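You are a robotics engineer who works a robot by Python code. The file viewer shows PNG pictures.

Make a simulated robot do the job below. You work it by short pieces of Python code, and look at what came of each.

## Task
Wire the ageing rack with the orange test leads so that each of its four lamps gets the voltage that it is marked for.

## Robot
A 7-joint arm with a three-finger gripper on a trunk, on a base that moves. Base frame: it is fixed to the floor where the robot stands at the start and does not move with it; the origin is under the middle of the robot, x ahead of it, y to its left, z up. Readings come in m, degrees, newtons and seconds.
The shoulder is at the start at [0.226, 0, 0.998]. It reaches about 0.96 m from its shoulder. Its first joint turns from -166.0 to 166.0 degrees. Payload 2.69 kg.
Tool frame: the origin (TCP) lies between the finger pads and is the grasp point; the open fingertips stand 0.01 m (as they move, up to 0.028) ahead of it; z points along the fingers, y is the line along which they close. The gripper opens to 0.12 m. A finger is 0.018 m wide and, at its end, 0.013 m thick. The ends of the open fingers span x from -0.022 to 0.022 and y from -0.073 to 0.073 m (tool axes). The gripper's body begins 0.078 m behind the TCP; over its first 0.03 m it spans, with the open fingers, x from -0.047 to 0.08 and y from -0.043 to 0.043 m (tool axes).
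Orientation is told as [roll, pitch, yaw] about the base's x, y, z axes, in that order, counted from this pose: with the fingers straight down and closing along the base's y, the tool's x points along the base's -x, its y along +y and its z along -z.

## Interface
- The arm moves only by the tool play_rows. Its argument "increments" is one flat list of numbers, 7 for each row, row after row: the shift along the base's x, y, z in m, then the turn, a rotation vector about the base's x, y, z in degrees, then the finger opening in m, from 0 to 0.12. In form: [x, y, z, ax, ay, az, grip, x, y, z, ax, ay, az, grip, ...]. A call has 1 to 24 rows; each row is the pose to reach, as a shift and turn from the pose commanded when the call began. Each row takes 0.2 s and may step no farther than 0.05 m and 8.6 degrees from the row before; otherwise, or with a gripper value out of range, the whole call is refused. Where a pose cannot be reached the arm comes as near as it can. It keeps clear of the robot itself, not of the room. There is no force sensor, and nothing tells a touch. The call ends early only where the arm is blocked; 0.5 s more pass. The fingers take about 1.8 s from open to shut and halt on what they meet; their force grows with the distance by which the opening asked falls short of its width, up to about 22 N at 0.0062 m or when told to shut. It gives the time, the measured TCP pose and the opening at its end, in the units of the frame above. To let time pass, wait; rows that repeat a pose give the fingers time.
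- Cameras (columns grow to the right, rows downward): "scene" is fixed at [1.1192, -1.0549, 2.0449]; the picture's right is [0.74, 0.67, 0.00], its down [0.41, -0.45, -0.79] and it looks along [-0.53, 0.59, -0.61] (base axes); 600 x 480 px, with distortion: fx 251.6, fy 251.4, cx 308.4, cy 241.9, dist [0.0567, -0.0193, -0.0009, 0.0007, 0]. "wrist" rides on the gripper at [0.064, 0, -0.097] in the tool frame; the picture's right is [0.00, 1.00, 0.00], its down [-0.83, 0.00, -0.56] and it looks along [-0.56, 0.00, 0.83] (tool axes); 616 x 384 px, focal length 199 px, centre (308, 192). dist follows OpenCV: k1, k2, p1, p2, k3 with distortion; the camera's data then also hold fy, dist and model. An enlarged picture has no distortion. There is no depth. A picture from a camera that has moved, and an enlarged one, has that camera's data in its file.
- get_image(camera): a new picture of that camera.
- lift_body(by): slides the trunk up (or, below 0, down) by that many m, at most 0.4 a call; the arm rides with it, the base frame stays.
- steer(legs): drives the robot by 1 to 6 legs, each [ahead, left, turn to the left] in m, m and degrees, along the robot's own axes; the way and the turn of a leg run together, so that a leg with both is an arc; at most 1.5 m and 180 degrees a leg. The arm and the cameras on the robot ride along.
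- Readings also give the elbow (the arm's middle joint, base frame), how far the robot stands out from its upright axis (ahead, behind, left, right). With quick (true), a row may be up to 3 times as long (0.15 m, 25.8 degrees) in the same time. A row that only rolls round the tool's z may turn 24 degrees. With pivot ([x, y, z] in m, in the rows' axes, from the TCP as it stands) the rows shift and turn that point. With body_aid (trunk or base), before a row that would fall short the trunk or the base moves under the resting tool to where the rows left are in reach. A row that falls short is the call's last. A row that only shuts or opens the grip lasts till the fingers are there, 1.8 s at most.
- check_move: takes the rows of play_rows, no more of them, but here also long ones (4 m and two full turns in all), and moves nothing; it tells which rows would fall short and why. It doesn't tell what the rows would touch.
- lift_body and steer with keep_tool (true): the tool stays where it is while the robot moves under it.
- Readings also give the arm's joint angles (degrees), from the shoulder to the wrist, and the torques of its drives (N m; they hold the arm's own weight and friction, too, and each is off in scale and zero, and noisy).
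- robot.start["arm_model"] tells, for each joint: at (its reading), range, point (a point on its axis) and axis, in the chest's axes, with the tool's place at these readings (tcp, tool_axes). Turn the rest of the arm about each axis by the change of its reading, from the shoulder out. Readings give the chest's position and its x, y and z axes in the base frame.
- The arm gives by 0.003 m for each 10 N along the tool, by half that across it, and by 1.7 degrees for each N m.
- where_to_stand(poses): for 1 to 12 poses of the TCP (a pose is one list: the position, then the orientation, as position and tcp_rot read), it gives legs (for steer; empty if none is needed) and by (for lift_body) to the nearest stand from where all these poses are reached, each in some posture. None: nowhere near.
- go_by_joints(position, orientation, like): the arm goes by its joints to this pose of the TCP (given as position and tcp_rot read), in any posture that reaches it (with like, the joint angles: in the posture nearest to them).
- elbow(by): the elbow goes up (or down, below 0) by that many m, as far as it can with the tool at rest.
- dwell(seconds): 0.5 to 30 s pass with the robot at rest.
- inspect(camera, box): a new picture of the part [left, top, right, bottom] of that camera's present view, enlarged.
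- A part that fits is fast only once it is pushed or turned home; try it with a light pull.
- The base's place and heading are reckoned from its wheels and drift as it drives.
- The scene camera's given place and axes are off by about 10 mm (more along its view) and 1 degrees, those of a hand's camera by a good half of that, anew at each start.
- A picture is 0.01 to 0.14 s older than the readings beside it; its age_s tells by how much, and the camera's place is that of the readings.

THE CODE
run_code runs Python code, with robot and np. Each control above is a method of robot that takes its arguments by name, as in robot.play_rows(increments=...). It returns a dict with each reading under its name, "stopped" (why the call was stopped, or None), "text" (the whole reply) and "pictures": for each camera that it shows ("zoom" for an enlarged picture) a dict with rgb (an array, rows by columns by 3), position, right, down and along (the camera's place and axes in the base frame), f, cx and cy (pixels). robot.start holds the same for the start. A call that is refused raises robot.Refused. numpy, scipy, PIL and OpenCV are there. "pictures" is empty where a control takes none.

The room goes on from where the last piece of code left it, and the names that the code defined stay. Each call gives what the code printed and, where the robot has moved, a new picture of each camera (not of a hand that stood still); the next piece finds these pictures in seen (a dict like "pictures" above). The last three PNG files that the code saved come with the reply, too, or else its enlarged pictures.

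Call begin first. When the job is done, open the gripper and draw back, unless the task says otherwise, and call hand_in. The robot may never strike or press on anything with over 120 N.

Request:
begin()

```text
The code runs in /workdir/runs/start0.
t: 0.0
position: [0.4169, -0.22, 0.9993]
tcp_rot: [0.1, 0.0, 0.0]
opening: 0.1201
joint angles: [-18.8, 103.8, 52.9, 128.6, 54.5, 108.0, 59.7]
joint torques: [0.02, 7.44, -11.68, -5.36, 0.06, 0.12, 0.09]
elbow: [0.5585, 0.0812, 1.1028]
trunk travel left (down, up): [-0.575, 0.038]
robot x, y, heading: [0.0012, 0.0009, -0.2]
stands out: [0.638, 0.306, 0.306, 0.306]
chest position: [0.1263, 0.0007, 0.9983]
chest axes: [[1.0, 0.0, 0.0], [0.0, 1.0, 0.0], [0.0, 0.0, 1.0]]
at 0 s; pictures: scene, wrist
```

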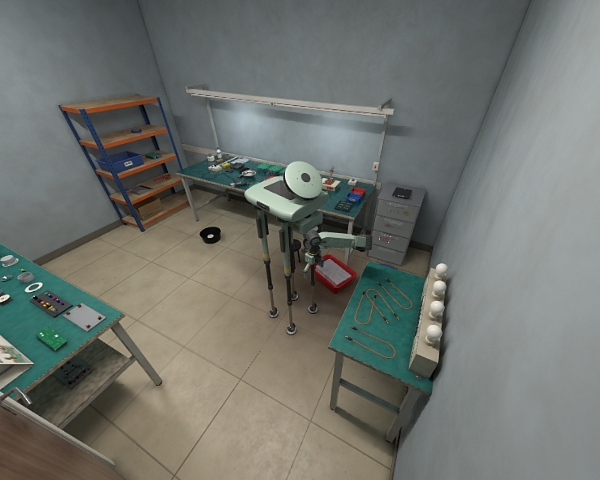

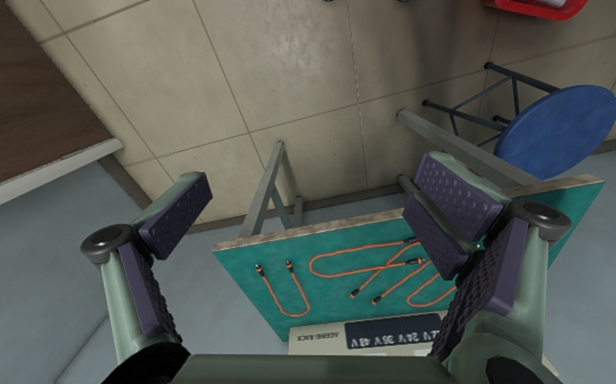

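```python
print(robot.start.keys())
for k,v in robot.start.items():
    if k not in('pictures',): print(k, v)
for c,p in robot.start['pictures'].items():
    print(c,{k:v for k,v in p.items() if k!='rgb'})
r=robot.inspect(camera='scene',box=[320,240,480,400])
print(r['text'])
r=robot.inspect(camera='wrist',box=[200,200,500,384])
```

```text
dict_keys(['stopped', 'text', 't', 'position', 'tcp_rot', 'opening', 'joint angles', 'joint torques', 'elbow', 'trunk travel left (down, up)', 'robot x, y, heading', 'stands out', 'chest position', 'chest axes', 'pictures', 'arm_model'])
stopped None
text t: 0.0
position: [0.4169, -0.22, 0.9993]
tcp_rot: [0.1, 0.0, 0.0]
opening: 0.1201
joint angles: [-18.8, 103.8, 52.9, 128.6, 54.5, 108.0, 59.7]
joint torques: [0.02, 7.44, -11.68, -5.36, 0.06, 0.12, 0.09]
elbow: [0.5585, 0.0812, 1.1028]
trunk travel left (down, up): [-0.575, 0.038]
robot x, y, heading: [0.0012, 0.0009, -0.2]
stands out: [0.638, 0.306, 0.306, 0.306]
chest position: [0.1263, 0.0007, 0.9983]
chest axes: [[1.0, 0.0, 0.0], [0.0, 1.0, 0.0], [0.0, 0.0, 1.0]]
t 0.0
position [0.4169, -0.22, 0.9993]
tcp_rot [0.1, 0.0, 0.0]
opening 0.1201
joint angles [-18.8, 103.8, 52.9, 128.6, 54.5, 108.0, 59.7]
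joint torques [0.02, 7.44, -11.68, -5.36, 0.06, 0.12, 0.09]
elbow [0.5585, 0.0812, 1.1028]
trunk travel left (down, up) [-0.575, 0.038]
robot x, y, heading [0.0012, 0.0009, -0.2]
stands out [0.638, 0.306, 0.306, 0.306]
chest position [0.1263, 0.0007, 0.9983]
chest axes [[1.0, 0.0, 0.0], [0.0, 1.0, 0.0], [0.0, 0.0, 1.0]]
arm_model {'at': [-18.76, 103.79, 52.9, 128.57, 54.54, 108.01, 59.72], 'range': [[-164.0, 164.0], [-66.0, 124.0], [-147.0, 147.0], [2.0, 147.0], [-164.0, 164.0], [-115.0, 115.0], [-172.0, 172.0]], 'point': [[0.1, 0.0, 0.1], [0.1, 0.0, 0.0], [0.1993, 0.0337, 0.0257], [0.4353, 0.0842, 0.1065], [0.4081, -0.0195, 0.1616], [0.2908, -0.2205, 0.2373], [0.2908, -0.2205, 0.1673]], 'axis': [[0.0, 0.0, -1.0], [0.3216, -0.9469, 0.0], [0.9196, 0.3124, 0.2383], [0.374, -0.51, -0.7746], [-0.4793, -0.8213, 0.3094], [0.8637, -0.504, 0.0], [-0.0001, -0.0002, -1.0]], 'slides': [False, False, False, False, False, False, False], 'tcp': [0.2908, -0.2206, 0.0019], 'tool_axes': [[-1.0, -0.0002, 0.0001], [-0.0002, 1.0, -0.0002], [-0.0001, -0.0002, -1.0]]}
scene {'position': array([ 1.1192, -1.0549,  2.0449]), 'right': array([0.7413, 0.6711, 0.    ]), 'down': array([ 0.4106, -0.4535, -0.791 ]), 'along': array([-0.5309,  0.5864, -0.6118]), 'f': 251.6, 'cx': 308.4, 'cy': 241.9, 'fy': 251.4, 'dist': array([ 0.0567, -0.0193, -0.0009,  0.0007,  0.    ]), 'model': 'radial', 'age_s': 0.115}
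wrist {'position': array([ 0.3533, -0.2215,  1.0969]), 'right': array([-5.2e-03,  1.0e+00,  2.0e-04]), 'down': array([0.832 , 0.0043, 0.5547]), 'along': array([ 0.5547,  0.0031, -0.832 ]), 'f': 198.8, 'cx': 308.0, 'cy': 192.0, 'age_s': 0.04}
3.04 times; it has an f, cx and cy of its own
at 0 s; pictures: 002_zoom.png, 003_zoom.png
```

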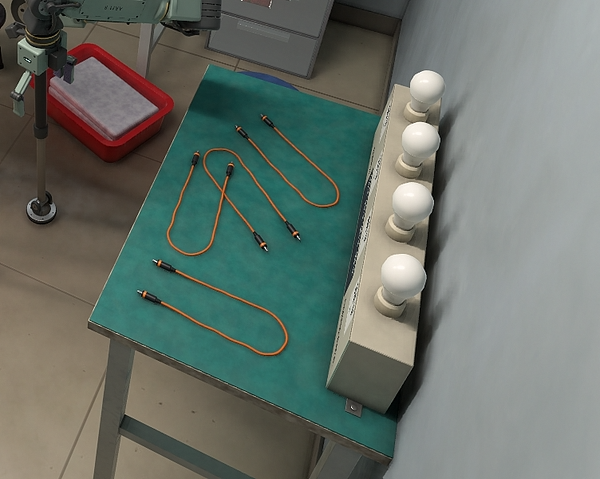

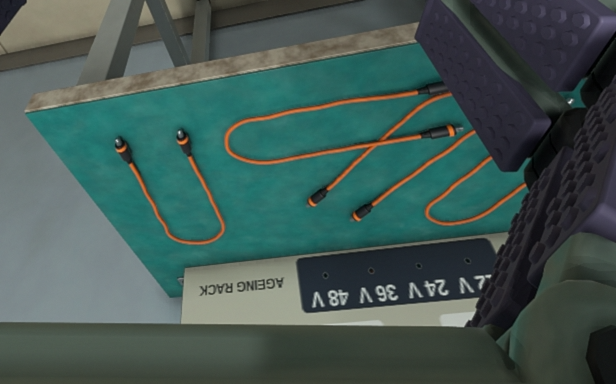

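```python
import numpy as np, cv2, time
from PIL import Image, ImageDraw
from scipy.spatial.transform import Rotation as Rot
np.set_printoptions(precision=4,suppress=True,linewidth=150)
R0=np.diag([-1.,1,-1])
def rpy2R(rpy): return Rot.from_euler('xyz',rpy,degrees=True).as_matrix()@R0
def R2rpy(R): return Rot.from_matrix(R@R0.T).as_euler('xyz',degrees=True)
def ray(p,u,v):
    if 'dist' in p and p['dist'] is not None and np.any(np.array(p['dist'])!=0):
        K=np.array([[p['f'],0,p['cx']],[0,p.get('fy',p['f']),p['cy']],[0,0,1]])
        x,y=cv2.undistortPoints(np.array([[[u,v]]],float),K,np.array(p['dist']))[0,0]
    else:
        x=(u-p['cx'])/p['f']; y=(v-p['cy'])/p.get('fy',p['f'])
    d=np.array(p['along'])+x*np.array(p['right'])+y*np.array(p['down'])
    return np.array(p['position']),d/np.linalg.norm(d)
def proj(p,X):
    d=np.array(X)-p['position']; z=d@p['along']; x=d@p['right']/z; y=d@p['down']/z
    if 'dist' in p and p['dist'] is not None:
        k1,k2,p1,p2,k3=p['dist']; r2=x*x+y*y; g=1+k1*r2+k2*r2*r2+k3*r2**3
        x,y=x*g+2*p1*x*y+p2*(r2+2*x*x), y*g+p1*(r2+2*y*y)+2*p2*x*y
    return np.array([p['cx']+p['f']*x,p['cy']+p.get('fy',p['f'])*y])
def tri(obs):
    A=np.zeros((3,3));b=np.zeros(3);rs=[]
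    for p,u,v in obs:
        o,d=ray(p,u,v); M=np.eye(3)-np.outer(d,d); A+=M;b+=M@o;rs.append((o,M))
    X=np.linalg.solve(A,b)
    return X,[round(float(np.linalg.norm(M@(X-o))),4) for o,M in rs]
def onz(p,u,v,z):
    o,d=ray(p,u,v); return o+d*(z-o[2])/d[2]
def onplane(p,u,v,P,n):
    o,d=ray(p,u,v); return o+d*((np.array(P)-o)@n)/(d@n)
S=robot.inspect(camera='scene',box=[320,240,480,400])['pictures']['zoom']
W=robot.inspect(camera='wrist',box=[200,200,500,384])['pictures']['zoom']
print({k:v for k,v in S.items() if k!='rgb'});print({k:v for k,v in W.items() if k!='rgb'})
for n,a,b in [('corner',(89,321),(25,111)),('plugA',(143,294),(120,145)),('plugB',(158,263),(183,136)),('plugC',(265,248),(315,204)),('plugD',(297,237),(360,216)),('rackcorner',(327,388),(184,269))]:
    print(n,tri([(S,*a),(W,*b)]))
```

```text
{'position': array([ 1.1192, -1.0549,  2.0449]), 'right': array([0.7413, 0.6711, 0.    ]), 'down': array([ 0.4106, -0.4535, -0.791 ]), 'along': array([-0.5309,  0.5864, -0.6118]), 'f': 764.8, 'cx': 27.7, 'cy': 5.8, 'age_s': 0.115}
{'position': array([ 0.3533, -0.2215,  1.0969]), 'right': array([-0.0052,  1.    ,  0.0002]), 'down': array([0.832 , 0.0043, 0.5547]), 'along': array([ 0.5547,  0.0031, -0.832 ]), 'f': 408.3, 'cx': 221.8, 'cy': -10.2, 'age_s': 0.04}
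corner (array([ 0.7179, -0.4441,  0.7907]), [0.0053, 0.0053])
plugA (array([ 0.7606, -0.3423,  0.8022]), [0.0069, 0.0069])
plugB (array([ 0.7438, -0.2698,  0.8015]), [0.0079, 0.0079])
plugC (array([ 0.8738, -0.1066,  0.8058]), [0.0103, 0.0103])
plugD (array([ 0.9061, -0.0419,  0.8041]), [0.0104, 0.0104])
rackcorner (array([ 1.0765, -0.2814,  0.8026]), [0.005, 0.005])
at 0 s; pictures: 004_zoom.png, 005_zoom.png
```

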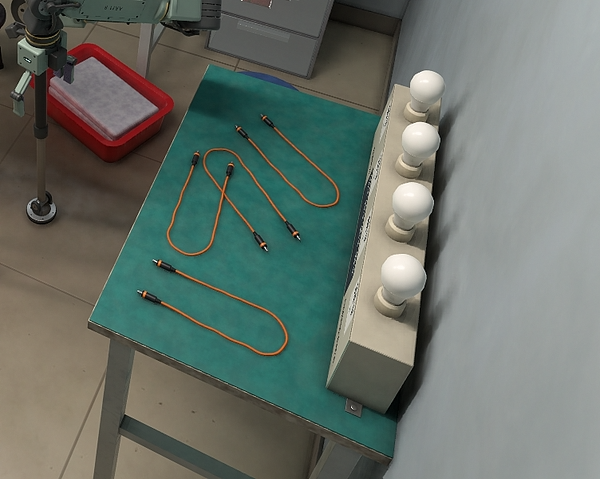

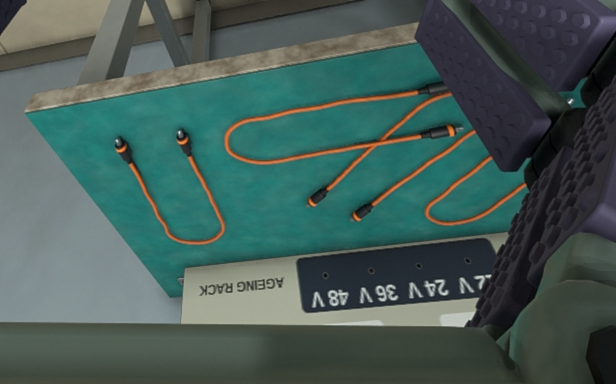

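```python
for n,a in [('c1',(89,321)),('c2',(209,66)),('c3',(393,458)),('rack bl',(327,388)),('rack br',(385,413)),('rackfar',(372,165))]:
    print(n,onz(S,*a,0.795))
state={}
def upd(r):
    if 'position' in r:
        state['p']=np.array(r['position']);state['R']=rpy2R(r['tcp_rot']);state['open']=r['opening'];state['q']=r['joint angles'];state['r']=r
    return r
upd(robot.start)
cmd={'p':state['p'].copy(),'R':rpy2R([0,0,0]),'g':0.12}
def mkrows(p,R,g=None,step=0.04,astep=7,p0=None,R0_=None,nmin=1):
    p0=cmd['p'] if p0 is None else p0; Ra=cmd['R'] if R0_ is None else R0_
    dp=np.array(p)-p0; rv=Rot.from_matrix(R@Ra.T).as_rotvec(degrees=True)
    n=max(nmin,int(np.ceil(np.linalg.norm(dp)/step)),int(np.ceil(np.linalg.norm(rv)/astep)))
    g=cmd['g'] if g is None else g
    return [list(dp*i/n)+list(rv*i/n)+[g] for i in range(1,n+1)]
def flat(rows): return [float(x) for r in rows for x in r]
def chk(p,R):
    rows=mkrows(p,R,step=0.1,astep=15)
    r=robot.check_move(increments=flat(rows)); return r['text']
print(chk([0.65,-0.05,1.05],rpy2R([0,-35,0])))
```

```text
c1 [ 0.7163 -0.4508  0.795 ]
c2 [0.5205 0.2613 0.795 ]
c3 [ 1.1956 -0.3153  0.795 ]
rack bl [ 1.075  -0.2824  0.795 ]
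rack br [ 1.1604 -0.2581  0.795 ]
rackfar [0.9394 0.2234 0.795 ]
every row is in reach
at 0 s; pictures: scene, wrist
```

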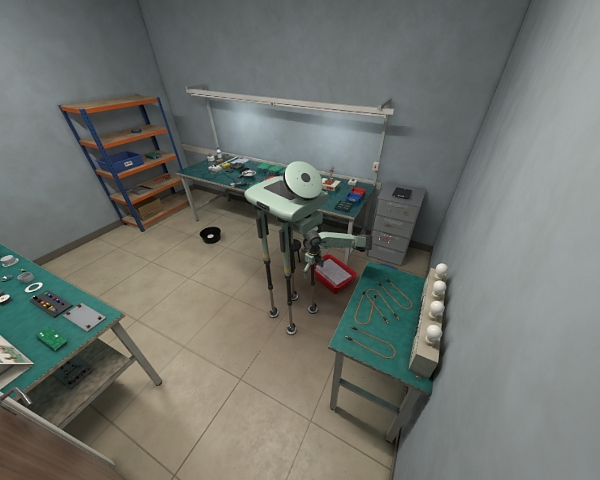

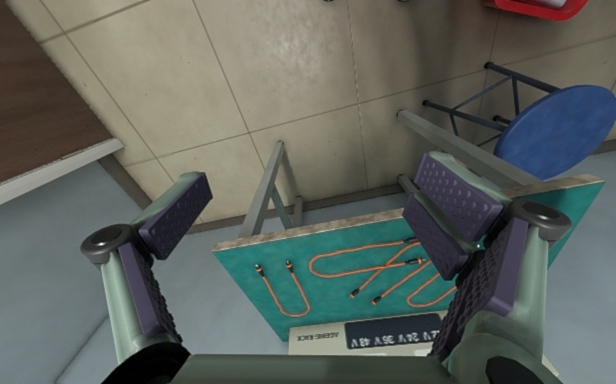

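```python
def play(rows,**kw):
    out=None
    base_p=cmd['p'].copy();base_R=cmd['R'].copy()
    i=0
    while i<len(rows):
        ch=rows[i:i+24]
        rr=[]
        for r in ch:
            p=base_p+np.array(r[:3]);R=Rot.from_rotvec(r[3:6],degrees=True).as_matrix()@base_R
            rr.append(list(p-cmd['p'])+list(Rot.from_matrix(R@cmd['R'].T).as_rotvec(degrees=True))+[r[6]])
        out=upd(robot.play_rows(increments=flat(rr),**kw))
        cmd['p']=p;cmd['R']=R;cmd['g']=ch[-1][6]
        if out['stopped']:
            print('STOPPED',out['stopped']); print(out['text'])
            cmd['p']=state['p'].copy();cmd['R']=state['R'].copy()
            return out
        i+=24
    return out
def rep():
    print('t',state['r']['t'],'p',state['p'],'rpy',R2rpy(state['R']),'open',state['open'],'err mm',(state['p']-cmd['p'])*1000,'rot',Rot.from_matrix(state['R']@cmd['R'].T).as_rotvec(degrees=True),'\n q',state['q'],'tq',state['r']['joint torques'],'elbow',state['r']['elbow'])
def mv(p=None,R=None,g=None,step=0.04,astep=7,nmin=1,quiet=False,**kw):
    p=cmd['p'] if p is None else np.array(p,float);R=cmd['R'] if R is None else R
    out=play(mkrows(p,R,g,step,astep,nmin=nmin),**kw)
    if not quiet: rep()
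    return out
r=mv([0.72,-0.11,1.0],rpy2R([0,-35,15]))
print(r['text'])
```

```text
t 2.3 p [ 0.7199 -0.1081  1.0007] rpy [  0.1 -34.8  14.8] open 0.1201 err mm [-0.1  1.9  0.7] rot [ 0.0278  0.2144 -0.1428] 
 q [-42.7, 110.9, 70.7, 116.8, 97.6, 98.0, 90.5] tq [0.52, 9.3, -14.9, -4.36, 0.76, 0.01, 0.11] elbow [0.4908, 0.201, 1.1395]
t: 2.3
position: [0.7199, -0.1081, 1.0007]
tcp_rot: [0.1, -34.8, 14.8]
opening: 0.1201
joint angles: [-42.7, 110.9, 70.7, 116.8, 97.6, 98.0, 90.5]
joint torques: [0.52, 9.3, -14.9, -4.36, 0.76, 0.01, 0.11]
elbow: [0.4908, 0.201, 1.1395]
joints allow a turn about the tool's z of: [80.0, -260.0]
trunk travel left (down, up): [-0.575, 0.038]
robot x, y, heading: [0.0012, 0.0009, -0.2]
stands out: [0.75, 0.306, 0.306, 0.306]
chest position: [0.1263, 0.0007, 0.9981]
chest axes: [[1.0, 0.0, 0.0001], [0.0, 1.0, 0.0], [-0.0001, 0.0, 1.0]]
at 2 s; pictures: scene, wrist
```

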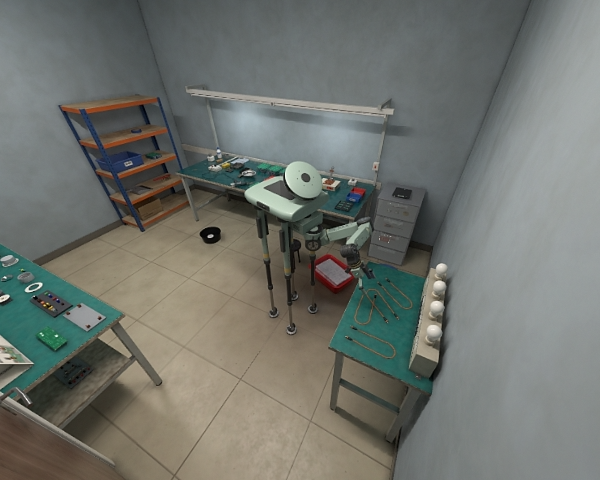

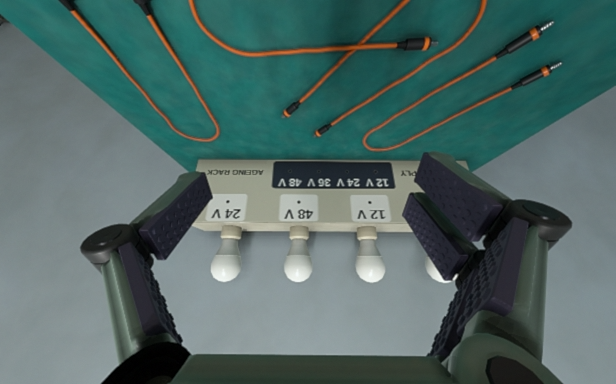

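```python
def save(p,name,rot=False,scale=1):
    im=Image.fromarray(p['rgb'] if isinstance(p,dict) else p)
    if rot: im=im.rotate(180)
    if scale!=1: im=im.resize((int(im.width*scale),int(im.height*scale)),Image.LANCZOS)
    im.save(name)
def zoom(box,cam='wrist'): return robot.inspect(camera=cam,box=[int(x) for x in box])['pictures']['zoom']
V1=seen['wrist']
Z1=zoom([180,130,470,300]); Z1b=zoom([470,5,580,100]); Z1c=zoom([260,140,410,230])
```

```text
at 2 s; pictures: 010_zoom.png, 011_zoom.png, 012_zoom.png
```

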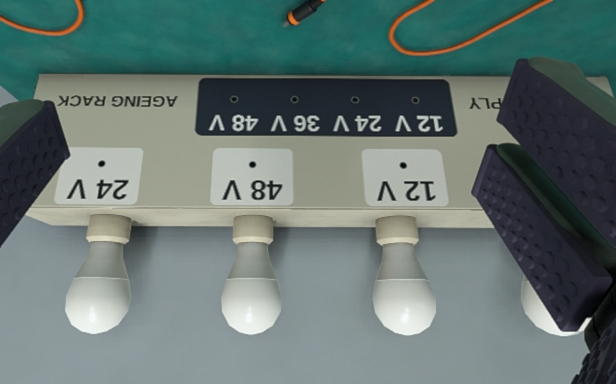

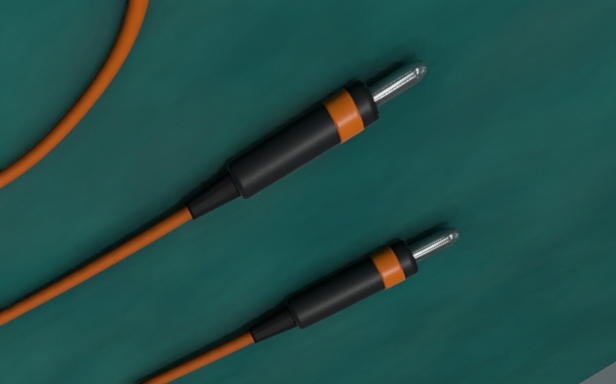

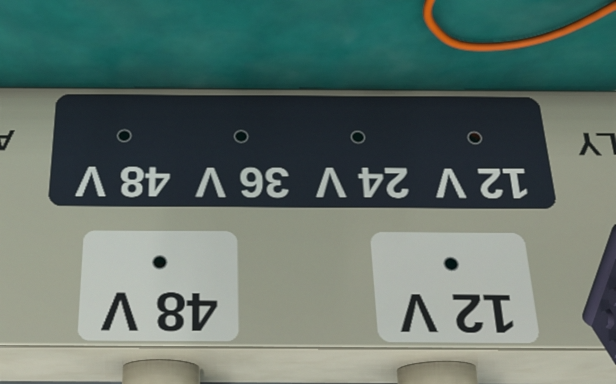

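```python
r=mv([0.72-0.04,-0.11+0.16,1.0])
V2=robot.get_image(camera='wrist')['pictures']['wrist']
Z2=zoom([130,130,420,300])
```

```text
t 3.8 p [0.6771 0.0523 0.9991] rpy [ -0.2 -34.9  15. ] open 0.1201 err mm [-2.9  2.3 -0.9] rot [-0.1842  0.0542 -0.1146] 
 q [-70.2, 101.0, 60.9, 129.0, 97.0, 96.1, 106.3] tq [-0.12, 8.68, -13.82, -4.09, 0.74, -0.08, 0.08] elbow [0.3719, 0.3196, 1.084]
at 4 s; pictures: scene, wrist, 015_zoom.png
```

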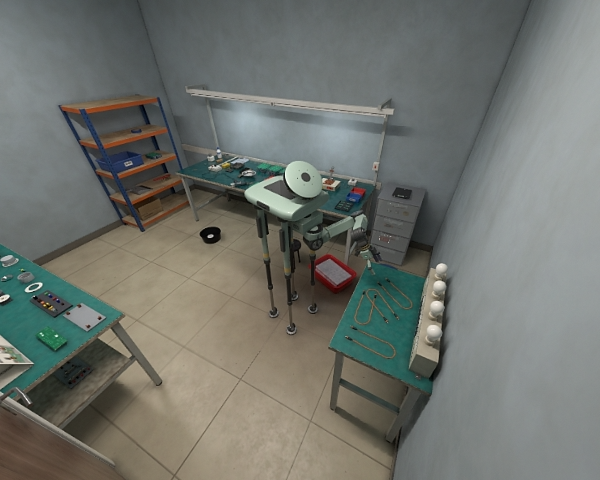

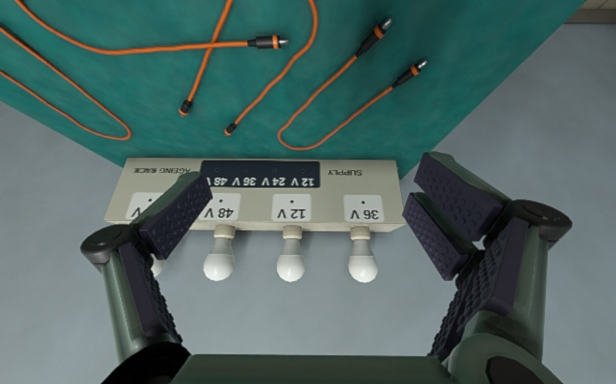

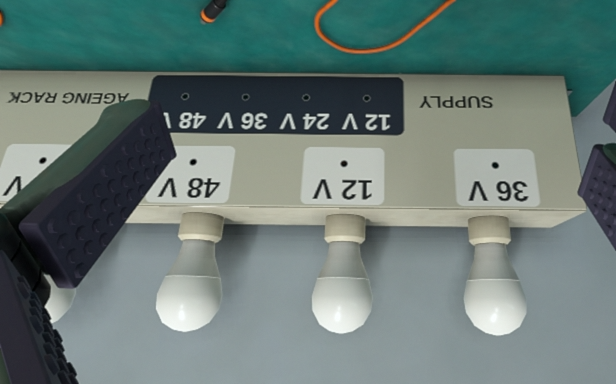

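```python
for n,a,b in [('S12',(415.5,100.5),(366.5,98.5)),('S24',(355,100),(306,97.5)),('S36',(294.5,99.5),(245.5,97)),('S48',(234,99),(185,96)),('L12',(403,165.5),(344,163.5)),('L48',(252.5,164.5),(193,162)),('L24',(101.5,163.5),(43,160.5))]:
    print(n,tri([(Z1,*a),(Z2,*b)]))
for n,a,b in [('tip1',(552,22),(390,19)),('tip2',(562,64),(426,61)),('tip3',(438,42.5),(288,42))]:
    print(n,tri([(V1,*a),(V2,*b)]))
```

```text
S12 (array([0.9603, 0.1137, 0.8374]), [0.0012, 0.0012])
S24 (array([0.9766, 0.0521, 0.8368]), [0.0013, 0.0013])
S36 (array([ 0.9927, -0.0095,  0.8365]), [0.0011, 0.0011])
S48 (array([ 1.0086, -0.0711,  0.8361]), [0.0012, 0.0012])
L12 (array([0.9666, 0.0934, 0.9092]), [0.0011, 0.0011])
L48 (array([ 1.0028, -0.0513,  0.9091]), [0.0009, 0.0009])
L24 (array([ 1.0412, -0.1951,  0.9082]), [0.0007, 0.0007])
tip1 (array([0.6704, 0.1329, 0.8102]), [0.0015, 0.0015])
tip2 (array([0.6949, 0.1988, 0.8135]), [0.002, 0.002])
tip3 (array([0.7165, 0.0385, 0.811 ]), [0.0005, 0.0005])
at 4 s; pictures: none, as the robot has not moved
```

```python
r=mv([0.70,-0.11,1.0],rpy2R([0,0,15]),g=0.12)
r=mv(g=0.012)
G1=robot.get_image(camera='wrist')['pictures']['wrist']
def szoom(X,w=100):
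    c=proj(robot.start['pictures']['scene'],X); return zoom([c[0]-w/2,c[1]-w*0.4,c[0]+w/2,c[1]+w*0.4],'scene')
GS=szoom(state['p']+[0,0,0.08],80)
GW=zoom([228,120,388,280])
```

```text
t 5.3 p [ 0.6982 -0.1093  1.0001] rpy [ 0.   0.3 15.1] open 0.1201 err mm [-1.8  0.7  0.1] rot [-0.0779  0.2897  0.1   ] 
 q [-37.7, 109.5, 72.2, 94.2, 68.3, 105.4, 102.4] tq [-0.2, 10.47, -15.36, -3.02, 0.09, 0.04, 0.13] elbow [0.5104, 0.1762, 1.1294]
t 7.0 p [ 0.6981 -0.1093  0.9999] rpy [ 0.   0.4 15.1] open 0.0116 err mm [-1.9  0.7 -0.1] rot [-0.1039  0.3863  0.1   ] 
 q [-37.8, 109.4, 72.1, 94.3, 68.3, 105.3, 102.4] tq [-0.17, 10.83, -15.13, -3.05, 0.05, 0.05, 0.09] elbow [0.5124, 0.1816, 1.1275]
at 7 s; pictures: scene, wrist, 020_zoom.png, 021_zoom.png
```

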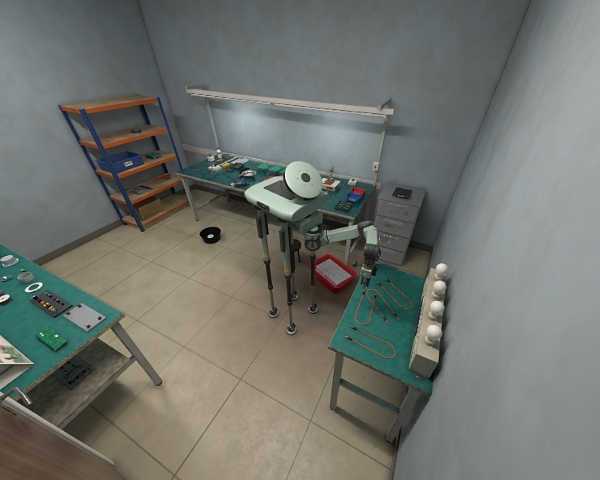

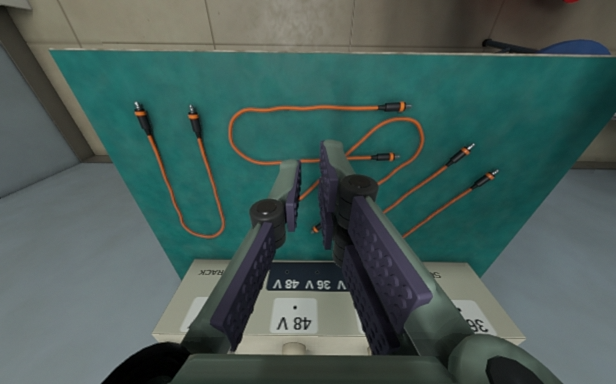

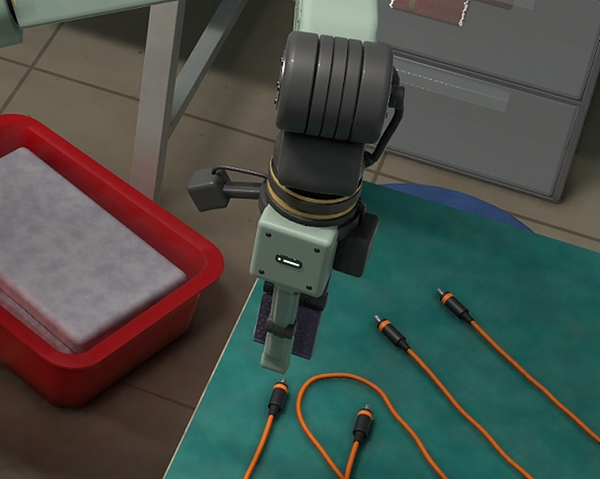

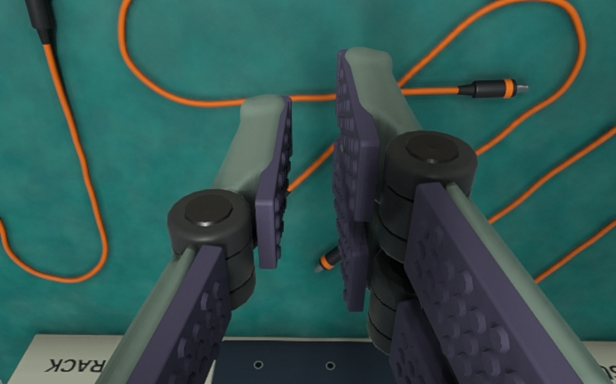

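```python
yawP=14.6
nP=np.array([np.cos(np.radians(yawP)),np.sin(np.radians(yawP)),0]); lP=np.array([-nP[1],nP[0],0]); up=np.array([0,0,1.])
SK={'S12':[0.9603,0.1137,0.8374],'S24':[0.9766,0.0521,0.8368],'S36':[0.9927,-0.0095,0.8365],'S48':[1.0086,-0.0711,0.8361],'L12':[0.9666,0.0934,0.9092],'L48':[1.0028,-0.0513,0.9091],'L24':[1.0412,-0.1951,0.9082],'L36':[0.929,0.2375,0.909]}
SK={k:np.array(v) for k,v in SK.items()}
C=(SK['S24']+SK['S36'])/2
r=mv(C-0.15*nP+[0,0,0.09],rpy2R([0,-25,yawP]),g=0.12)
robot.dwell(seconds=1)
V=robot.get_image(camera='wrist')['pictures']['wrist']
def wz(V,X,w=102):
    c=proj(V,X); h=w*384/616
    x0=np.clip(c[0]-w/2,0,616-w);y0=np.clip(c[1]-h/2,0,384-h)
    return zoom([round(x0),round(y0),round(x0)+w,round(y0)+round(h)])
a=wz(V,SK['S24']);b=wz(V,SK['L12'])
print({k:v for k,v in a.items() if k!='rgb'}); print({k:v for k,v in V.items() if k!='rgb'})
```

```text
t 8.5 p [ 0.838  -0.0166  0.9241] rpy [  0.1 -24.7  14.5] open 0.1132 err mm [-1.4936 -0.0896 -2.55  ] rot [ 0.0125  0.3132 -0.058 ] 
 q [-44.7, 104.3, 82.5, 95.2, 97.7, 86.2, 113.7] tq [-0.16, 11.58, -16.86, -1.55, 0.62, -0.23, 0.07] elbow [0.4967, 0.2195, 1.093]
{'position': array([ 0.7436, -0.0417,  0.9853]), 'right': array([-0.2555,  0.9669,  0.0007]), 'down': array([0.5034, 0.1325, 0.8539]), 'along': array([ 0.8254,  0.2185, -0.5205]), 'f': 1193.1, 'cx': 182.0, 'cy': 180.0, 'age_s': 0.031}
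{'position': array([ 0.7436, -0.0417,  0.9853]), 'right': array([-0.2555,  0.9669,  0.0007]), 'down': array([0.5034, 0.1325, 0.8539]), 'along': array([ 0.8254,  0.2185, -0.5205]), 'f': 198.8, 'cx': 308.0, 'cy': 192.0, 'age_s': 0.031}
at 10 s; pictures: scene, wrist, 026_zoom.png, 027_zoom.png
```

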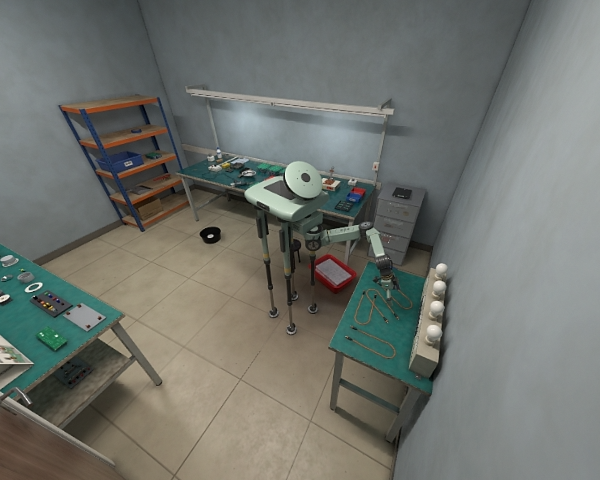

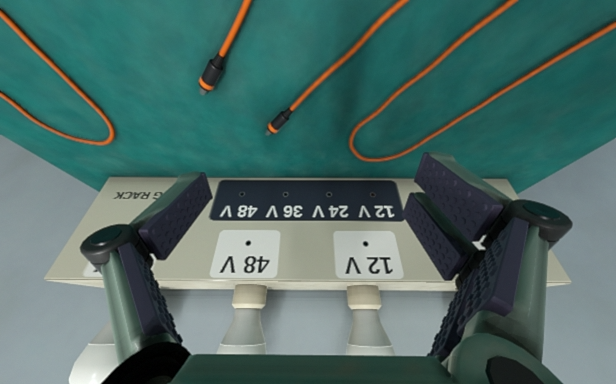

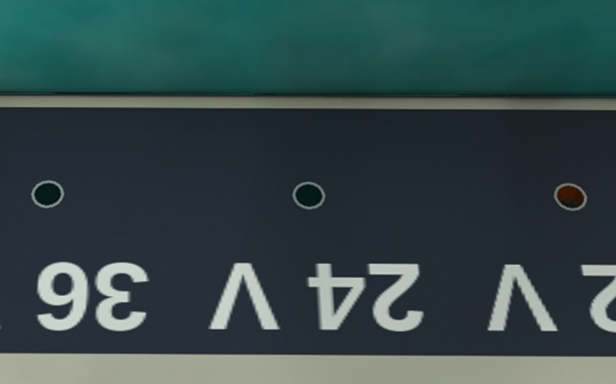

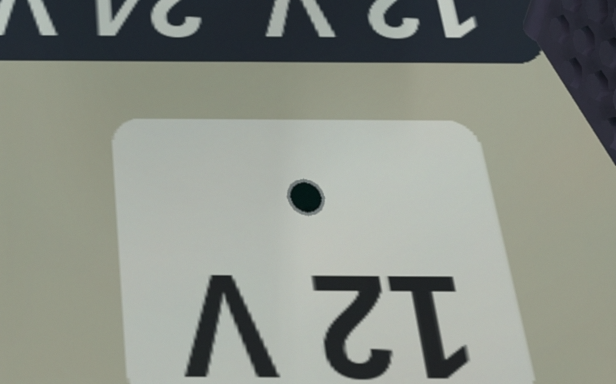

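```python
from scipy.ndimage import map_coordinates, gaussian_filter
from scipy.optimize import least_squares, minimize
def projN(p,X):
    d=np.array(X)-p['position']; z=d@p['along']
    return np.stack([p['cx']+p['f']*(d@p['right'])/z,p['cy']+p['f']*(d@p['down'])/z],-1)
def find_ring(p,X,sr=0.009,rad=0.0032):
    g=gaussian_filter(p['rgb'].astype(float).mean(2),0.7)
    th=np.linspace(0,2*np.pi,48,endpoint=False); circ=np.cos(th)[:,None]*lP+np.sin(th)[:,None]*up
    def samp(c,r):
        uv=projN(p,c[...,None,:]+r*circ); return map_coordinates(g,[uv[...,1].ravel(),uv[...,0].ravel()],order=1,mode='nearest').reshape(uv.shape[:-1])
    def score(c,r):
        d=samp(c,r+0.00035)-samp(c,r-0.00035); return np.sign(d)*np.sqrt(np.abs(d))
    gr=np.arange(-sr,sr,0.0003); A,B=np.meshgrid(gr,gr); cs=X+A[...,None]*lP+B[...,None]*up
    s=score(cs,rad).mean(-1); i=np.unravel_index(s.argmax(),s.shape); c0=cs[i]
    f=lambda x:-(samp(c0+x[0]*1e-3*lP+x[1]*1e-3*up,x[2]*1e-3+0.0003)-samp(c0+x[0]*1e-3*lP+x[1]*1e-3*up,x[2]*1e-3-0.0003)).mean()
    o=minimize(f,[0,0,rad*1e3],method='Nelder-Mead',options={'initial_simplex':np.array([[0,0,rad*1e3],[.2,0,rad*1e3],[0,.2,rad*1e3],[0,0,rad*1e3+.2]]),'xatol':0.005})
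    c=c0+o.x[0]*1e-3*lP+o.x[1]*1e-3*up
    return projN(p,c),o.x[2],s.max(),c
CAL=[]
def collect(tag):
    r=upd(robot.dwell(seconds=0.8))
    V=robot.get_image(camera='wrist')['pictures']['wrist']
    rec={'tag':tag,'V':V,'p':state['p'].copy(),'R':state['R'].copy(),'obs':{}}
    for k,X in SK.items():
        c=proj(V,X)
        if not(10<c[0]<606 and 10<c[1]<345): continue
        z=wz(V,X); uv,rad,s,cc=find_ring(z,X)
        if s>4.0:
            rec['obs'][k]=np.array([(uv[0]-z['cx'])/z['f'],(uv[1]-z['cy'])/z['f']])
        print(tag,k,np.round(uv,1),round(rad,2),round(s,1),(cc-X)*1000)
    CAL.append(rec)
collect('a')
r=mv(C-0.10*nP+[0,0,0.06],rpy2R([0,-12,yawP]));collect('b')
```

```text
a S12 [306.  196.3] 3.12 7.4 [ 0.1627 -0.6246  0.7748]
a S24 [308.4 194.9] 3.11 8.7 [ 0.0925 -0.3552  0.9312]
a S36 [305.3 193.6] 3.11 8.6 [ 0.0231 -0.0887  0.9162]
a S48 [308.4 192.1] 3.1 8.8 [-0.0675  0.2593  1.0827]
a L12 [305.5 196.7] 3.2 9.4 [ 0.0996 -0.3825  0.8789]
a L48 [309.4 192.5] 3.17 9.4 [-0.0108  0.0414  0.5712]
a L24 [278.6 189.8] 2.93 2.2 [ 1.675  -6.4305 -0.5943]
a L36 [315.1 200.8] 3.05 5.8 [-0.05    0.192   1.9019]
t 11.2 p [ 0.8869 -0.0045  0.896 ] rpy [ -0.3 -11.7  14.7] open 0.1201 err mm [-0.9791 -0.5931 -0.65  ] rot [-0.3599  0.216   0.0384] 
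 q [-34.6, 101.0, 85.2, 70.8, 90.2, 90.7, 128.8] tq [0.07, 14.42, -14.96, -0.18, 0.32, -0.21, 0.09] elbow [0.5356, 0.1703, 1.0691]
b S12 [306.7 199.7] 3.13 8.4 [ 0.3405 -1.3074  2.2757]
b S24 [305.8 202.9] 3.12 8.9 [ 0.1089 -0.4182  2.5521]
b S36 [311.8 200. ] 3.11 10.1 [-0.1175  0.4512  2.6629]
b S48 [312.9 203.1] 3.09 10.1 [-0.3933  1.5099  3.0286]
b L12 [309.4 199.6] 3.19 8.6 [ 0.1743 -0.669   1.6612]
b L48 [313.6 201. ] 3.15 10.2 [-0.326   1.2516  1.6857]
b L24 [321.2 202.9] 3.15 9.9 [-0.8789  3.374   1.7292]
b L36 [314.4 210.1] 3.2 9.6 [ 0.2377 -0.9125  2.4616]
at 12 s; pictures: scene, wrist, 047_zoom.png, 048_zoom.png, 049_zoom.png
```

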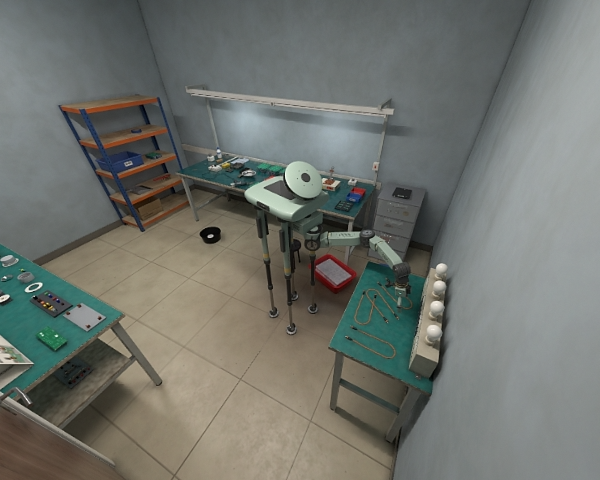

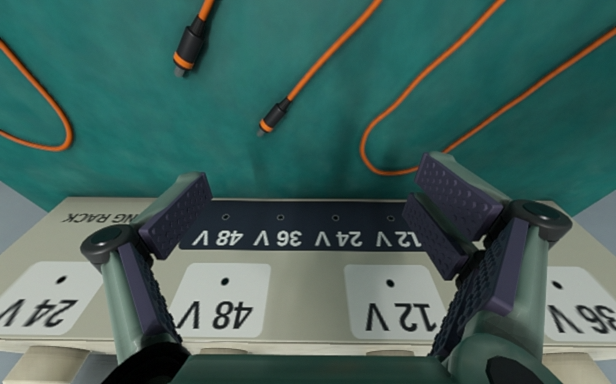

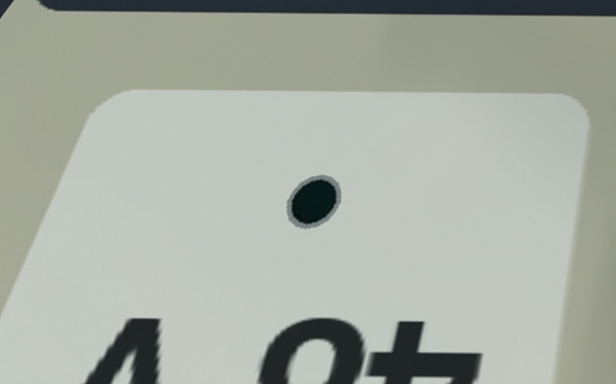

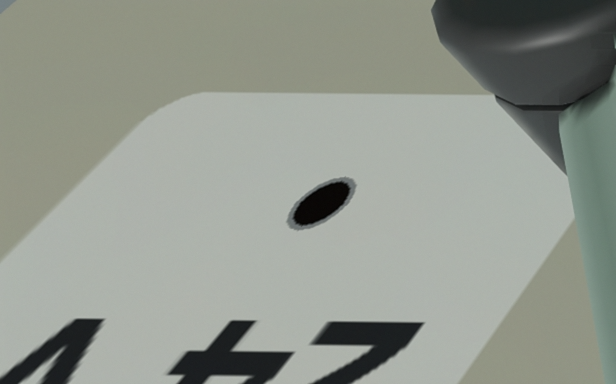

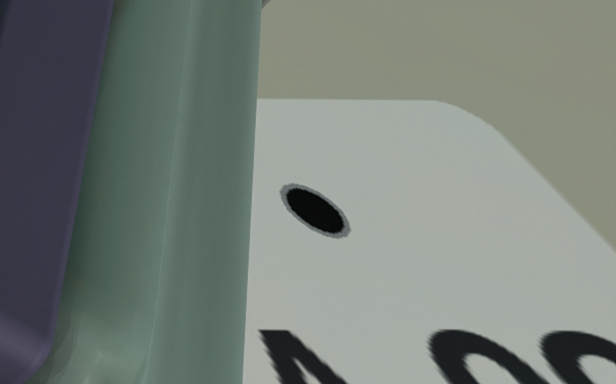

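```python
import io,contextlib
views=[(C-0.15*nP-0.10*lP+[0,0,0.09],[0,-20,yawP+35]),
(C-0.15*nP-0.16*lP+[0,0,0.08],[15,-25,yawP]),
(C-0.17*nP+0.0*lP+[0,0,0.11],[0,-55,yawP]),
(C-0.15*nP+0.10*lP+[0,0,0.09],[0,-20,yawP-35]),
(C-0.15*nP+0.16*lP+[0,0,0.08],[-15,-25,yawP]),
(C-0.13*nP+0.0*lP+[0,0,0.09],[-25,-10,yawP+10]),
(C-0.13*nP+0.0*lP+[0,0,0.09],[25,-10,yawP-10]),
(C-0.14*nP+0.0*lP+[0,0,0.07],[0,5,yawP])]
for i,(p,o) in enumerate(views):
    r=mv(p,rpy2R(o),quiet=True)
    with contextlib.redirect_stdout(io.StringIO()): collect('v%d'%i)
    rep(); print(list(CAL[-1]['obs']))
    if r['stopped']: break
```

```text
t 14.3 p [ 0.863  -0.1132  0.9272] rpy [ -0.2 -20.   49.8] open 0.1201 err mm [-1.7006  0.0813  0.55  ] rot [-0.1216 -0.1433  0.1316] 
 q [-20.1, 107.1, 90.1, 71.0, 93.6, 98.7, 81.1] tq [-0.09, 14.15, -14.34, -2.58, 0.5, 0.21, 0.13] elbow [0.5601, 0.0867, 1.1056]
['S12', 'S24', 'S36', 'S48', 'L12', 'L48', 'L24', 'L36']
t 16.5 p [ 0.8785 -0.1723  0.9169] rpy [ 14.8 -25.2  14.8] open 0.1201 err mm [-1.3247 -0.9561  0.25  ] rot [-0.1244 -0.2394  0.1152] 
 q [-9.7, 107.9, 96.8, 66.3, 99.4, 97.1, 108.3] tq [-0.25, 14.93, -13.42, -2.94, 0.7, 0.22, 0.1] elbow [0.5693, 0.0228, 1.1038]
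['S24', 'S36', 'S48', 'L48', 'L24']
t 18.7 p [ 0.82   -0.0243  0.9476] rpy [  0.4 -54.9  14.4] open 0.1201 err mm [-0.1394 -2.7482  0.95  ] rot [0.1974 0.1543 0.1275] 
 q [-51.6, 108.9, 87.2, 119.6, 127.6, 79.5, 89.1] tq [0.08, 10.13, -16.08, -3.41, 1.14, 0.12, 0.14] elbow [0.4649, 0.2422, 1.1157]
['S12', 'S24', 'S36', 'S48', 'L12', 'L48', 'L24', 'L36']
t 21.5 p [0.8144 0.0791 0.9254] rpy [ -0.2 -20.1 -20.1] open 0.1201 err mm [ 0.1133 -1.1605 -1.25  ] rot [-0.2109 -0.0288  0.2314] 
 q [-60.3, 103.8, 81.1, 93.5, 80.5, 78.3, 164.7] tq [-0.02, 11.87, -17.0, -2.29, 0.22, -0.46, 0.09] elbow [0.4302, 0.2859, 1.0895]
['S12', 'S24', 'S36', 'S48', 'L12', 'L48', 'L24']
t 23.6 p [0.797  0.1355 0.9159] rpy [-15.3 -24.9  14.6] open 0.1201 err mm [-2.1625 -2.8231 -0.75  ] rot [-0.2884  0.0282 -0.1265] 
 q [-72.3, 100.5, 80.3, 101.6, 84.2, 69.0, 137.0] tq [-0.03, 11.34, -17.23, -1.95, 0.23, -0.71, 0.11] elbow [0.3675, 0.3254, 1.0677]
['S12', 'S24', 'S36', 'L12', 'L24', 'L36']
t 25.9 p [ 0.8613 -0.0119  0.9268] rpy [-25.2  -9.8  24.8] open 0.1201 err mm [ 2.4522 -0.431   0.15  ] rot [-0.2626  0.0994  0.1656] 
 q [-49.5, 100.9, 81.4, 84.3, 75.7, 73.0, 121.2] tq [-0.11, 13.0, -17.01, -1.02, -0.02, -0.68, 0.1] elbow [0.4817, 0.2463, 1.0701]
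['S12', 'S24', 'S36', 'S48', 'L12', 'L48', 'L24']
t 28.7 p [ 0.8586 -0.0122  0.9277] rpy [ 24.8 -10.1   4.5] open 0.1201 err mm [-0.2478 -0.731   1.05  ] rot [-0.1884 -0.1153 -0.1349] 
 q [-24.5, 113.8, 101.9, 70.0, 87.7, 99.5, 132.3] tq [-0.12, 14.29, -13.12, -4.22, 0.61, 0.42, 0.08] elbow [0.5436, 0.1045, 1.1376]
['S12', 'S24', 'S36', 'S48', 'L12', 'L48']
t 30.8 p [ 0.8503 -0.0151  0.9063] rpy [ 0.1  4.8 14.7] open 0.1201 err mm [ 1.1293 -1.1103 -0.35  ] rot [ 0.147  -0.1683  0.0915] 
 q [-29.9, 105.7, 91.9, 60.0, 72.0, 99.6, 134.2] tq [-0.11, 15.11, -13.51, -2.0, -0.03, 0.23, 0.05] elbow [0.5433, 0.1455, 1.0923]
['S12', 'S24', 'S36', 'S48', 'L12', 'L48', 'L24', 'L36']
at 31 s; pictures: scene, wrist, 134_zoom.png, 135_zoom.png, 136_zoom.png
```

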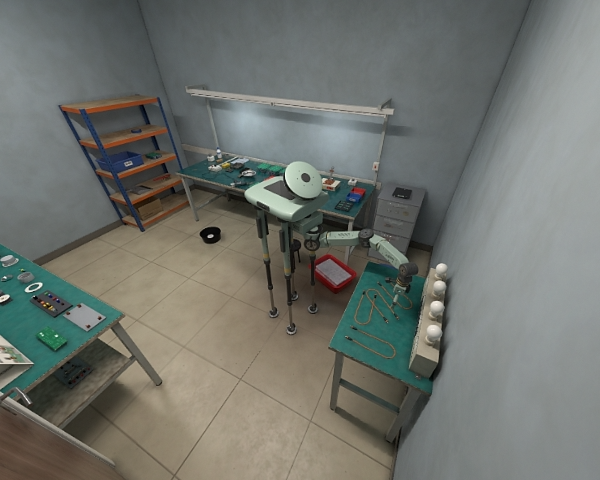

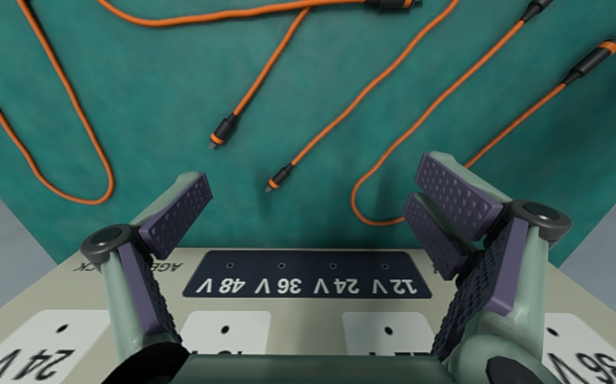

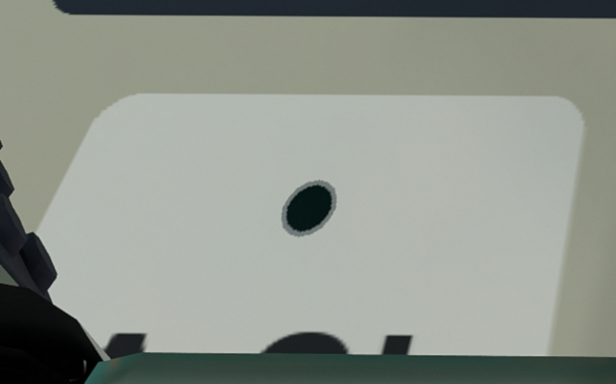

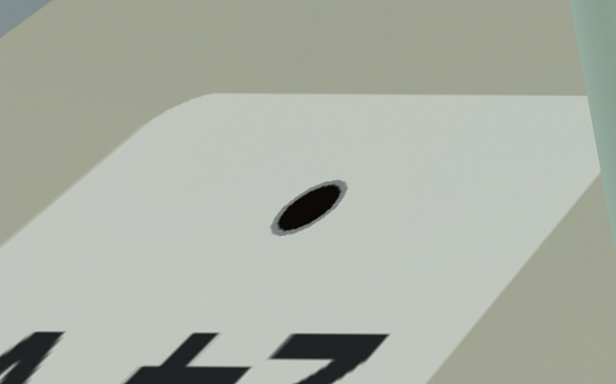

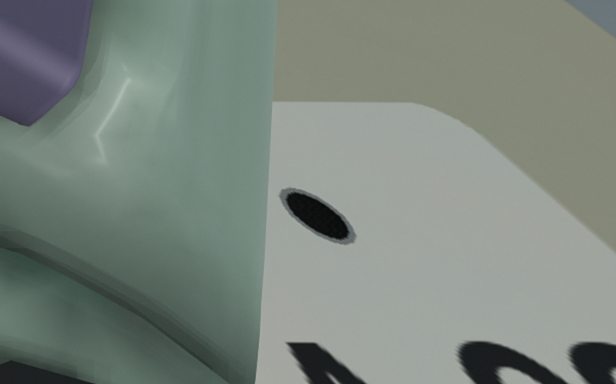

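```python
keys=list(SK)
def camM(V):
    M=np.stack([V['right'],V['down'],V['along']],1); U,_,Vt=np.linalg.svd(M); return U@Vt
def ba(perview=True,fitf=True):
    nv=len(CAL)
    def res(x,ret=False):
        dr=Rot.from_rotvec(x[:3]).as_matrix();dt=x[3:6];fs=1+x[6]*fitf;X=x[7:31].reshape(8,3);pv=x[31:].reshape(nv,6)
        out=[];info=[]
        for j,rec in enumerate(CAL):
            M=camM(rec['V']);o=rec['V']['position']+M@dt;M=M@dr
            if perview: o=o+pv[j,:3];M=Rot.from_rotvec(pv[j,3:]).as_matrix()@M
            for k,uv in rec['obs'].items():
                d=M.T@(X[keys.index(k)]-o); e=(fs*d[:2]/d[2]-uv)*1193
                out+=list(e/0.7);info.append((rec['tag'],k,e))
        out+=list((pv[:,:3]/0.0004).ravel())+list((pv[:,3:]/np.radians(0.08)).ravel())+[x[6]/0.01]
        return info if ret else np.array(out)
    x0=np.concatenate([np.zeros(7),np.array([SK[k] for k in keys]).ravel(),np.zeros(nv*6)])
    o=least_squares(res,x0,loss='soft_l1',x_scale=1e-3)
    return o,res(o.x,True)
o,info=ba()
for t,k,e in info:
    if np.linalg.norm(e)>1.5: print('outlier',t,k,e)
for t,k,e in info:
    if np.linalg.norm(e)>4: [r for r in CAL if r['tag']==t][0]['obs'].pop(k)
for pvw,ff in((False,True),(True,True),(True,False)):
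    o,info=ba(pvw,ff);x=o.x
    cov=np.linalg.inv(o.jac.T@o.jac)
    print('rms',np.sqrt(np.mean([e@e for _,_,e in info])),'rot',np.degrees(x[:3]),'t',x[3:6]*1000,'f',x[6],'sd',np.sqrt(np.diag(cov))[3:7]*1000)
    print(x[7:31].reshape(8,3))
print(x[31:].reshape(-1,6)*[1000,1000,1000,57.3,57.3,57.3])
for rec in CAL: print(rec['R'].T@(rec['V']['position']-rec['p']), (rec['R'].T@camM(rec['V']))[:,2])
```

```text
outlier v2 L36 [-1.1234  1.8746]
rms 2.305329071653623 rot [-0.0219 -0.0777 -0.0913] t [-2.5747 -2.1315  4.2061] f 0.003825367143101187 sd [0.2124 0.1958 0.283  1.0856]
[[ 0.9661  0.1127  0.8316]
 [ 0.9823  0.0508  0.8315]
 [ 0.9986 -0.0111  0.8313]
 [ 1.0149 -0.073   0.831 ]
 [ 0.9713  0.0921  0.9047]
 [ 1.0095 -0.053   0.9042]
 [ 1.0485 -0.1982  0.9034]
 [ 0.9331  0.2371  0.9053]]
rms 0.3290777795856756 rot [ 0.0473 -0.1792 -0.2131] t [-1.8748 -1.0747  4.7967] f 0.001905479946788743 sd [0.748  0.6058 0.9981 2.1627]
[[ 0.9666  0.1132  0.8319]
 [ 0.9829  0.0512  0.8318]
 [ 0.9992 -0.0107  0.8318]
 [ 1.0156 -0.0726  0.8316]
 [ 0.9719  0.0927  0.905 ]
 [ 1.0103 -0.0524  0.9047]
 [ 1.0489 -0.1976  0.9045]
 [ 0.9338  0.2383  0.905 ]]
rms 0.3313842071758435 rot [ 0.0695 -0.1821 -0.2108] t [-1.8336 -1.1107  5.2639] f -2.145179029627167e-23 sd [ 0.7415  0.6047  0.8533 10.    ]
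[[ 0.9666  0.1133  0.8317]
 [ 0.9829  0.0513  0.8316]
 [ 0.9993 -0.0107  0.8316]
 [ 1.0157 -0.0726  0.8314]
 [ 0.9719  0.0928  0.9048]
 [ 1.0103 -0.0524  0.9046]
 [ 1.0488 -0.1976  0.9043]
 [ 0.9337  0.2383  0.9049]]
[[-0.259   0.0131 -0.2496 -0.029   0.0379  0.0855]
 [-0.5782 -0.2027 -0.0776  0.0381  0.0286 -0.0566]
 [ 0.2447  0.0147 -0.014  -0.0413 -0.0281 -0.0523]
 [ 0.1235  0.0502  0.0341 -0.0218 -0.028  -0.0091]
 [-0.4295  0.8009  0.388   0.0851  0.0034 -0.0207]
 [ 0.4425 -0.1054 -0.3235 -0.0467  0.0121  0.0875]
 [-0.0655  0.1483 -0.1989 -0.0114  0.0164  0.033 ]
 [ 0.0483 -0.1726  0.2496  0.0638 -0.0169 -0.0615]
 [ 0.0225  0.0472 -0.0584  0.0046  0.015  -0.0061]
 [ 0.2466 -0.2017  0.3541  0.0243 -0.0486  0.048 ]]
[ 0.0628 -0.0006 -0.0966] [-0.5567  0.0019  0.8307]
[ 0.0631 -0.0003 -0.0961] [-0.5546  0.0028  0.8321]
[ 0.0658 -0.0001 -0.0961] [-0.5568  0.0007  0.8306]
[ 0.0635 -0.0002 -0.0967] [-0.5537  0.0039  0.8327]
[ 0.0643 -0.0009 -0.0951] [-0.5548 -0.0013  0.832 ]
[ 0.0643  0.0005 -0.0966] [-0.5544  0.0012  0.8323]
[ 0.0633  0.0003 -0.0963] [-0.5564  0.0041  0.8309]
[ 0.0639 -0.0003 -0.0953] [-0.5556  0.0027  0.8315]
[ 0.0633 -0.0004 -0.0969] [-0.555   0.0046  0.8318]
[ 0.0643  0.001  -0.0968] [-0.555   0.0012  0.8319]
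at 31 s; pictures: none, as the robot has not moved
```

```python
o,info=ba(True,False);x=o.x
DR=Rot.from_rotvec(x[:3]).as_matrix();DT=x[3:6].copy()
SK={k:x[7:31].reshape(8,3)[i].copy() for i,k in enumerate(keys)}
P=np.array(list(SK.values()));c=P.mean(0);u,s,vt=np.linalg.svd(P-c);n=vt[2]*np.sign(vt[2][0]);print('normal',n,np.degrees(np.arctan2(n[1],n[0])),(P-c)@n)
yawP=np.degrees(np.arctan2(n[1],n[0]))
nP=np.array([np.cos(np.radians(yawP)),np.sin(np.radians(yawP)),0]); lP=np.array([-nP[1],nP[0],0])
C=(SK['S24']+SK['S36'])/2
def B(a,b,z): return np.array([C[0],C[1],0])+a*nP+b*lP+z*up
def toB(X): d=np.array(X)-[C[0],C[1],0]; return np.array([d@nP,d@lP,d[...,2]]).T
for k in SK: print(k,toB(SK[k]))
def fix(p):
    q=dict(p);M=camM(p);q['position']=np.array(p['position'])+M@DT;M=M@DR
    q['right'],q['down'],q['along']=M.T; q['raw']=p; return q
def look(): return fix(robot.get_image(camera='wrist')['pictures']['wrist'])
def wz(V,X,w=102):
    c=proj(V,X); h=w*384/616
    x0=np.clip(c[0]-w/2,0,616-w);y0=np.clip(c[1]-h/2,0,384-round(h))
    return fix(zoom([round(x0),round(y0),round(x0)+w,round(y0)+round(h)]))
Va=fix(CAL[-1]['V']);Vb=fix(CAL[1]['V'])
print(tri([(Va,211,147),(Vb,178,77)]),tri([(Va,267,190),(Vb,260,135)]))
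PC=np.array([0.868,-0.115,0.80])
r=mv(PC+[-0.02,0,0.075],rpy2R([0,10,60]));robot.dwell(seconds=0.6)
Pa=look();Za=wz(Pa,PC,130)
r=mv(PC+[0.0,0.0,0.06],rpy2R([0,-15,60]));robot.dwell(seconds=0.6)
Pb=look();Zb=wz(Pb,PC,130)
```

```text
normal [ 0.9669  0.2553 -0.0009] 14.789464784756413 [ 0.     -0.     -0.      0.     -0.0001 -0.0001  0.0001  0.0001]
S12 [0.0001 0.0961 0.8317]
S24 [-0.      0.032   0.8316]
S36 [ 0.     -0.032   0.8316]
S48 [ 0.0001 -0.0961  0.8314]
L12 [-0.      0.075   0.9048]
L48 [ 0.     -0.0752  0.9046]
L24 [ 0.0002 -0.2254  0.9043]
L36 [0.0002 0.2254 0.9049]
(array([ 0.8774, -0.1074,  0.8126]), [0.0017, 0.0017]) (array([ 0.9026, -0.0451,  0.8242]), [0.0012, 0.0012])
t 32.6 p [ 0.8494 -0.1155  0.8752] rpy [ 0.2  9.9 60.1] open 0.1201 err mm [ 1.4 -0.5  0.2] rot [0.185  0.1208 0.0654] 
 q [-23.4, 103.3, 93.7, 60.3, 66.7, 92.3, 82.6] tq [-1.01, 14.96, -13.87, -1.73, -0.11, 0.02, 0.18] elbow [0.5647, 0.108, 1.0816]
t 34.5 p [ 0.8683 -0.115   0.8596] rpy [ -0.1 -15.2  60. ] open 0.1201 err mm [ 0.3  0.  -0.4] rot [ 0.1249 -0.1836 -0.0261] 
 q [-17.3, 108.7, 104.1, 66.9, 81.8, 89.4, 73.0] tq [-0.34, 15.35, -13.22, -3.71, 0.47, 0.33, 0.07] elbow [0.5645, 0.0708, 1.1038]
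at 35 s; pictures: scene, wrist, 141_zoom.png, 145_zoom.png
```

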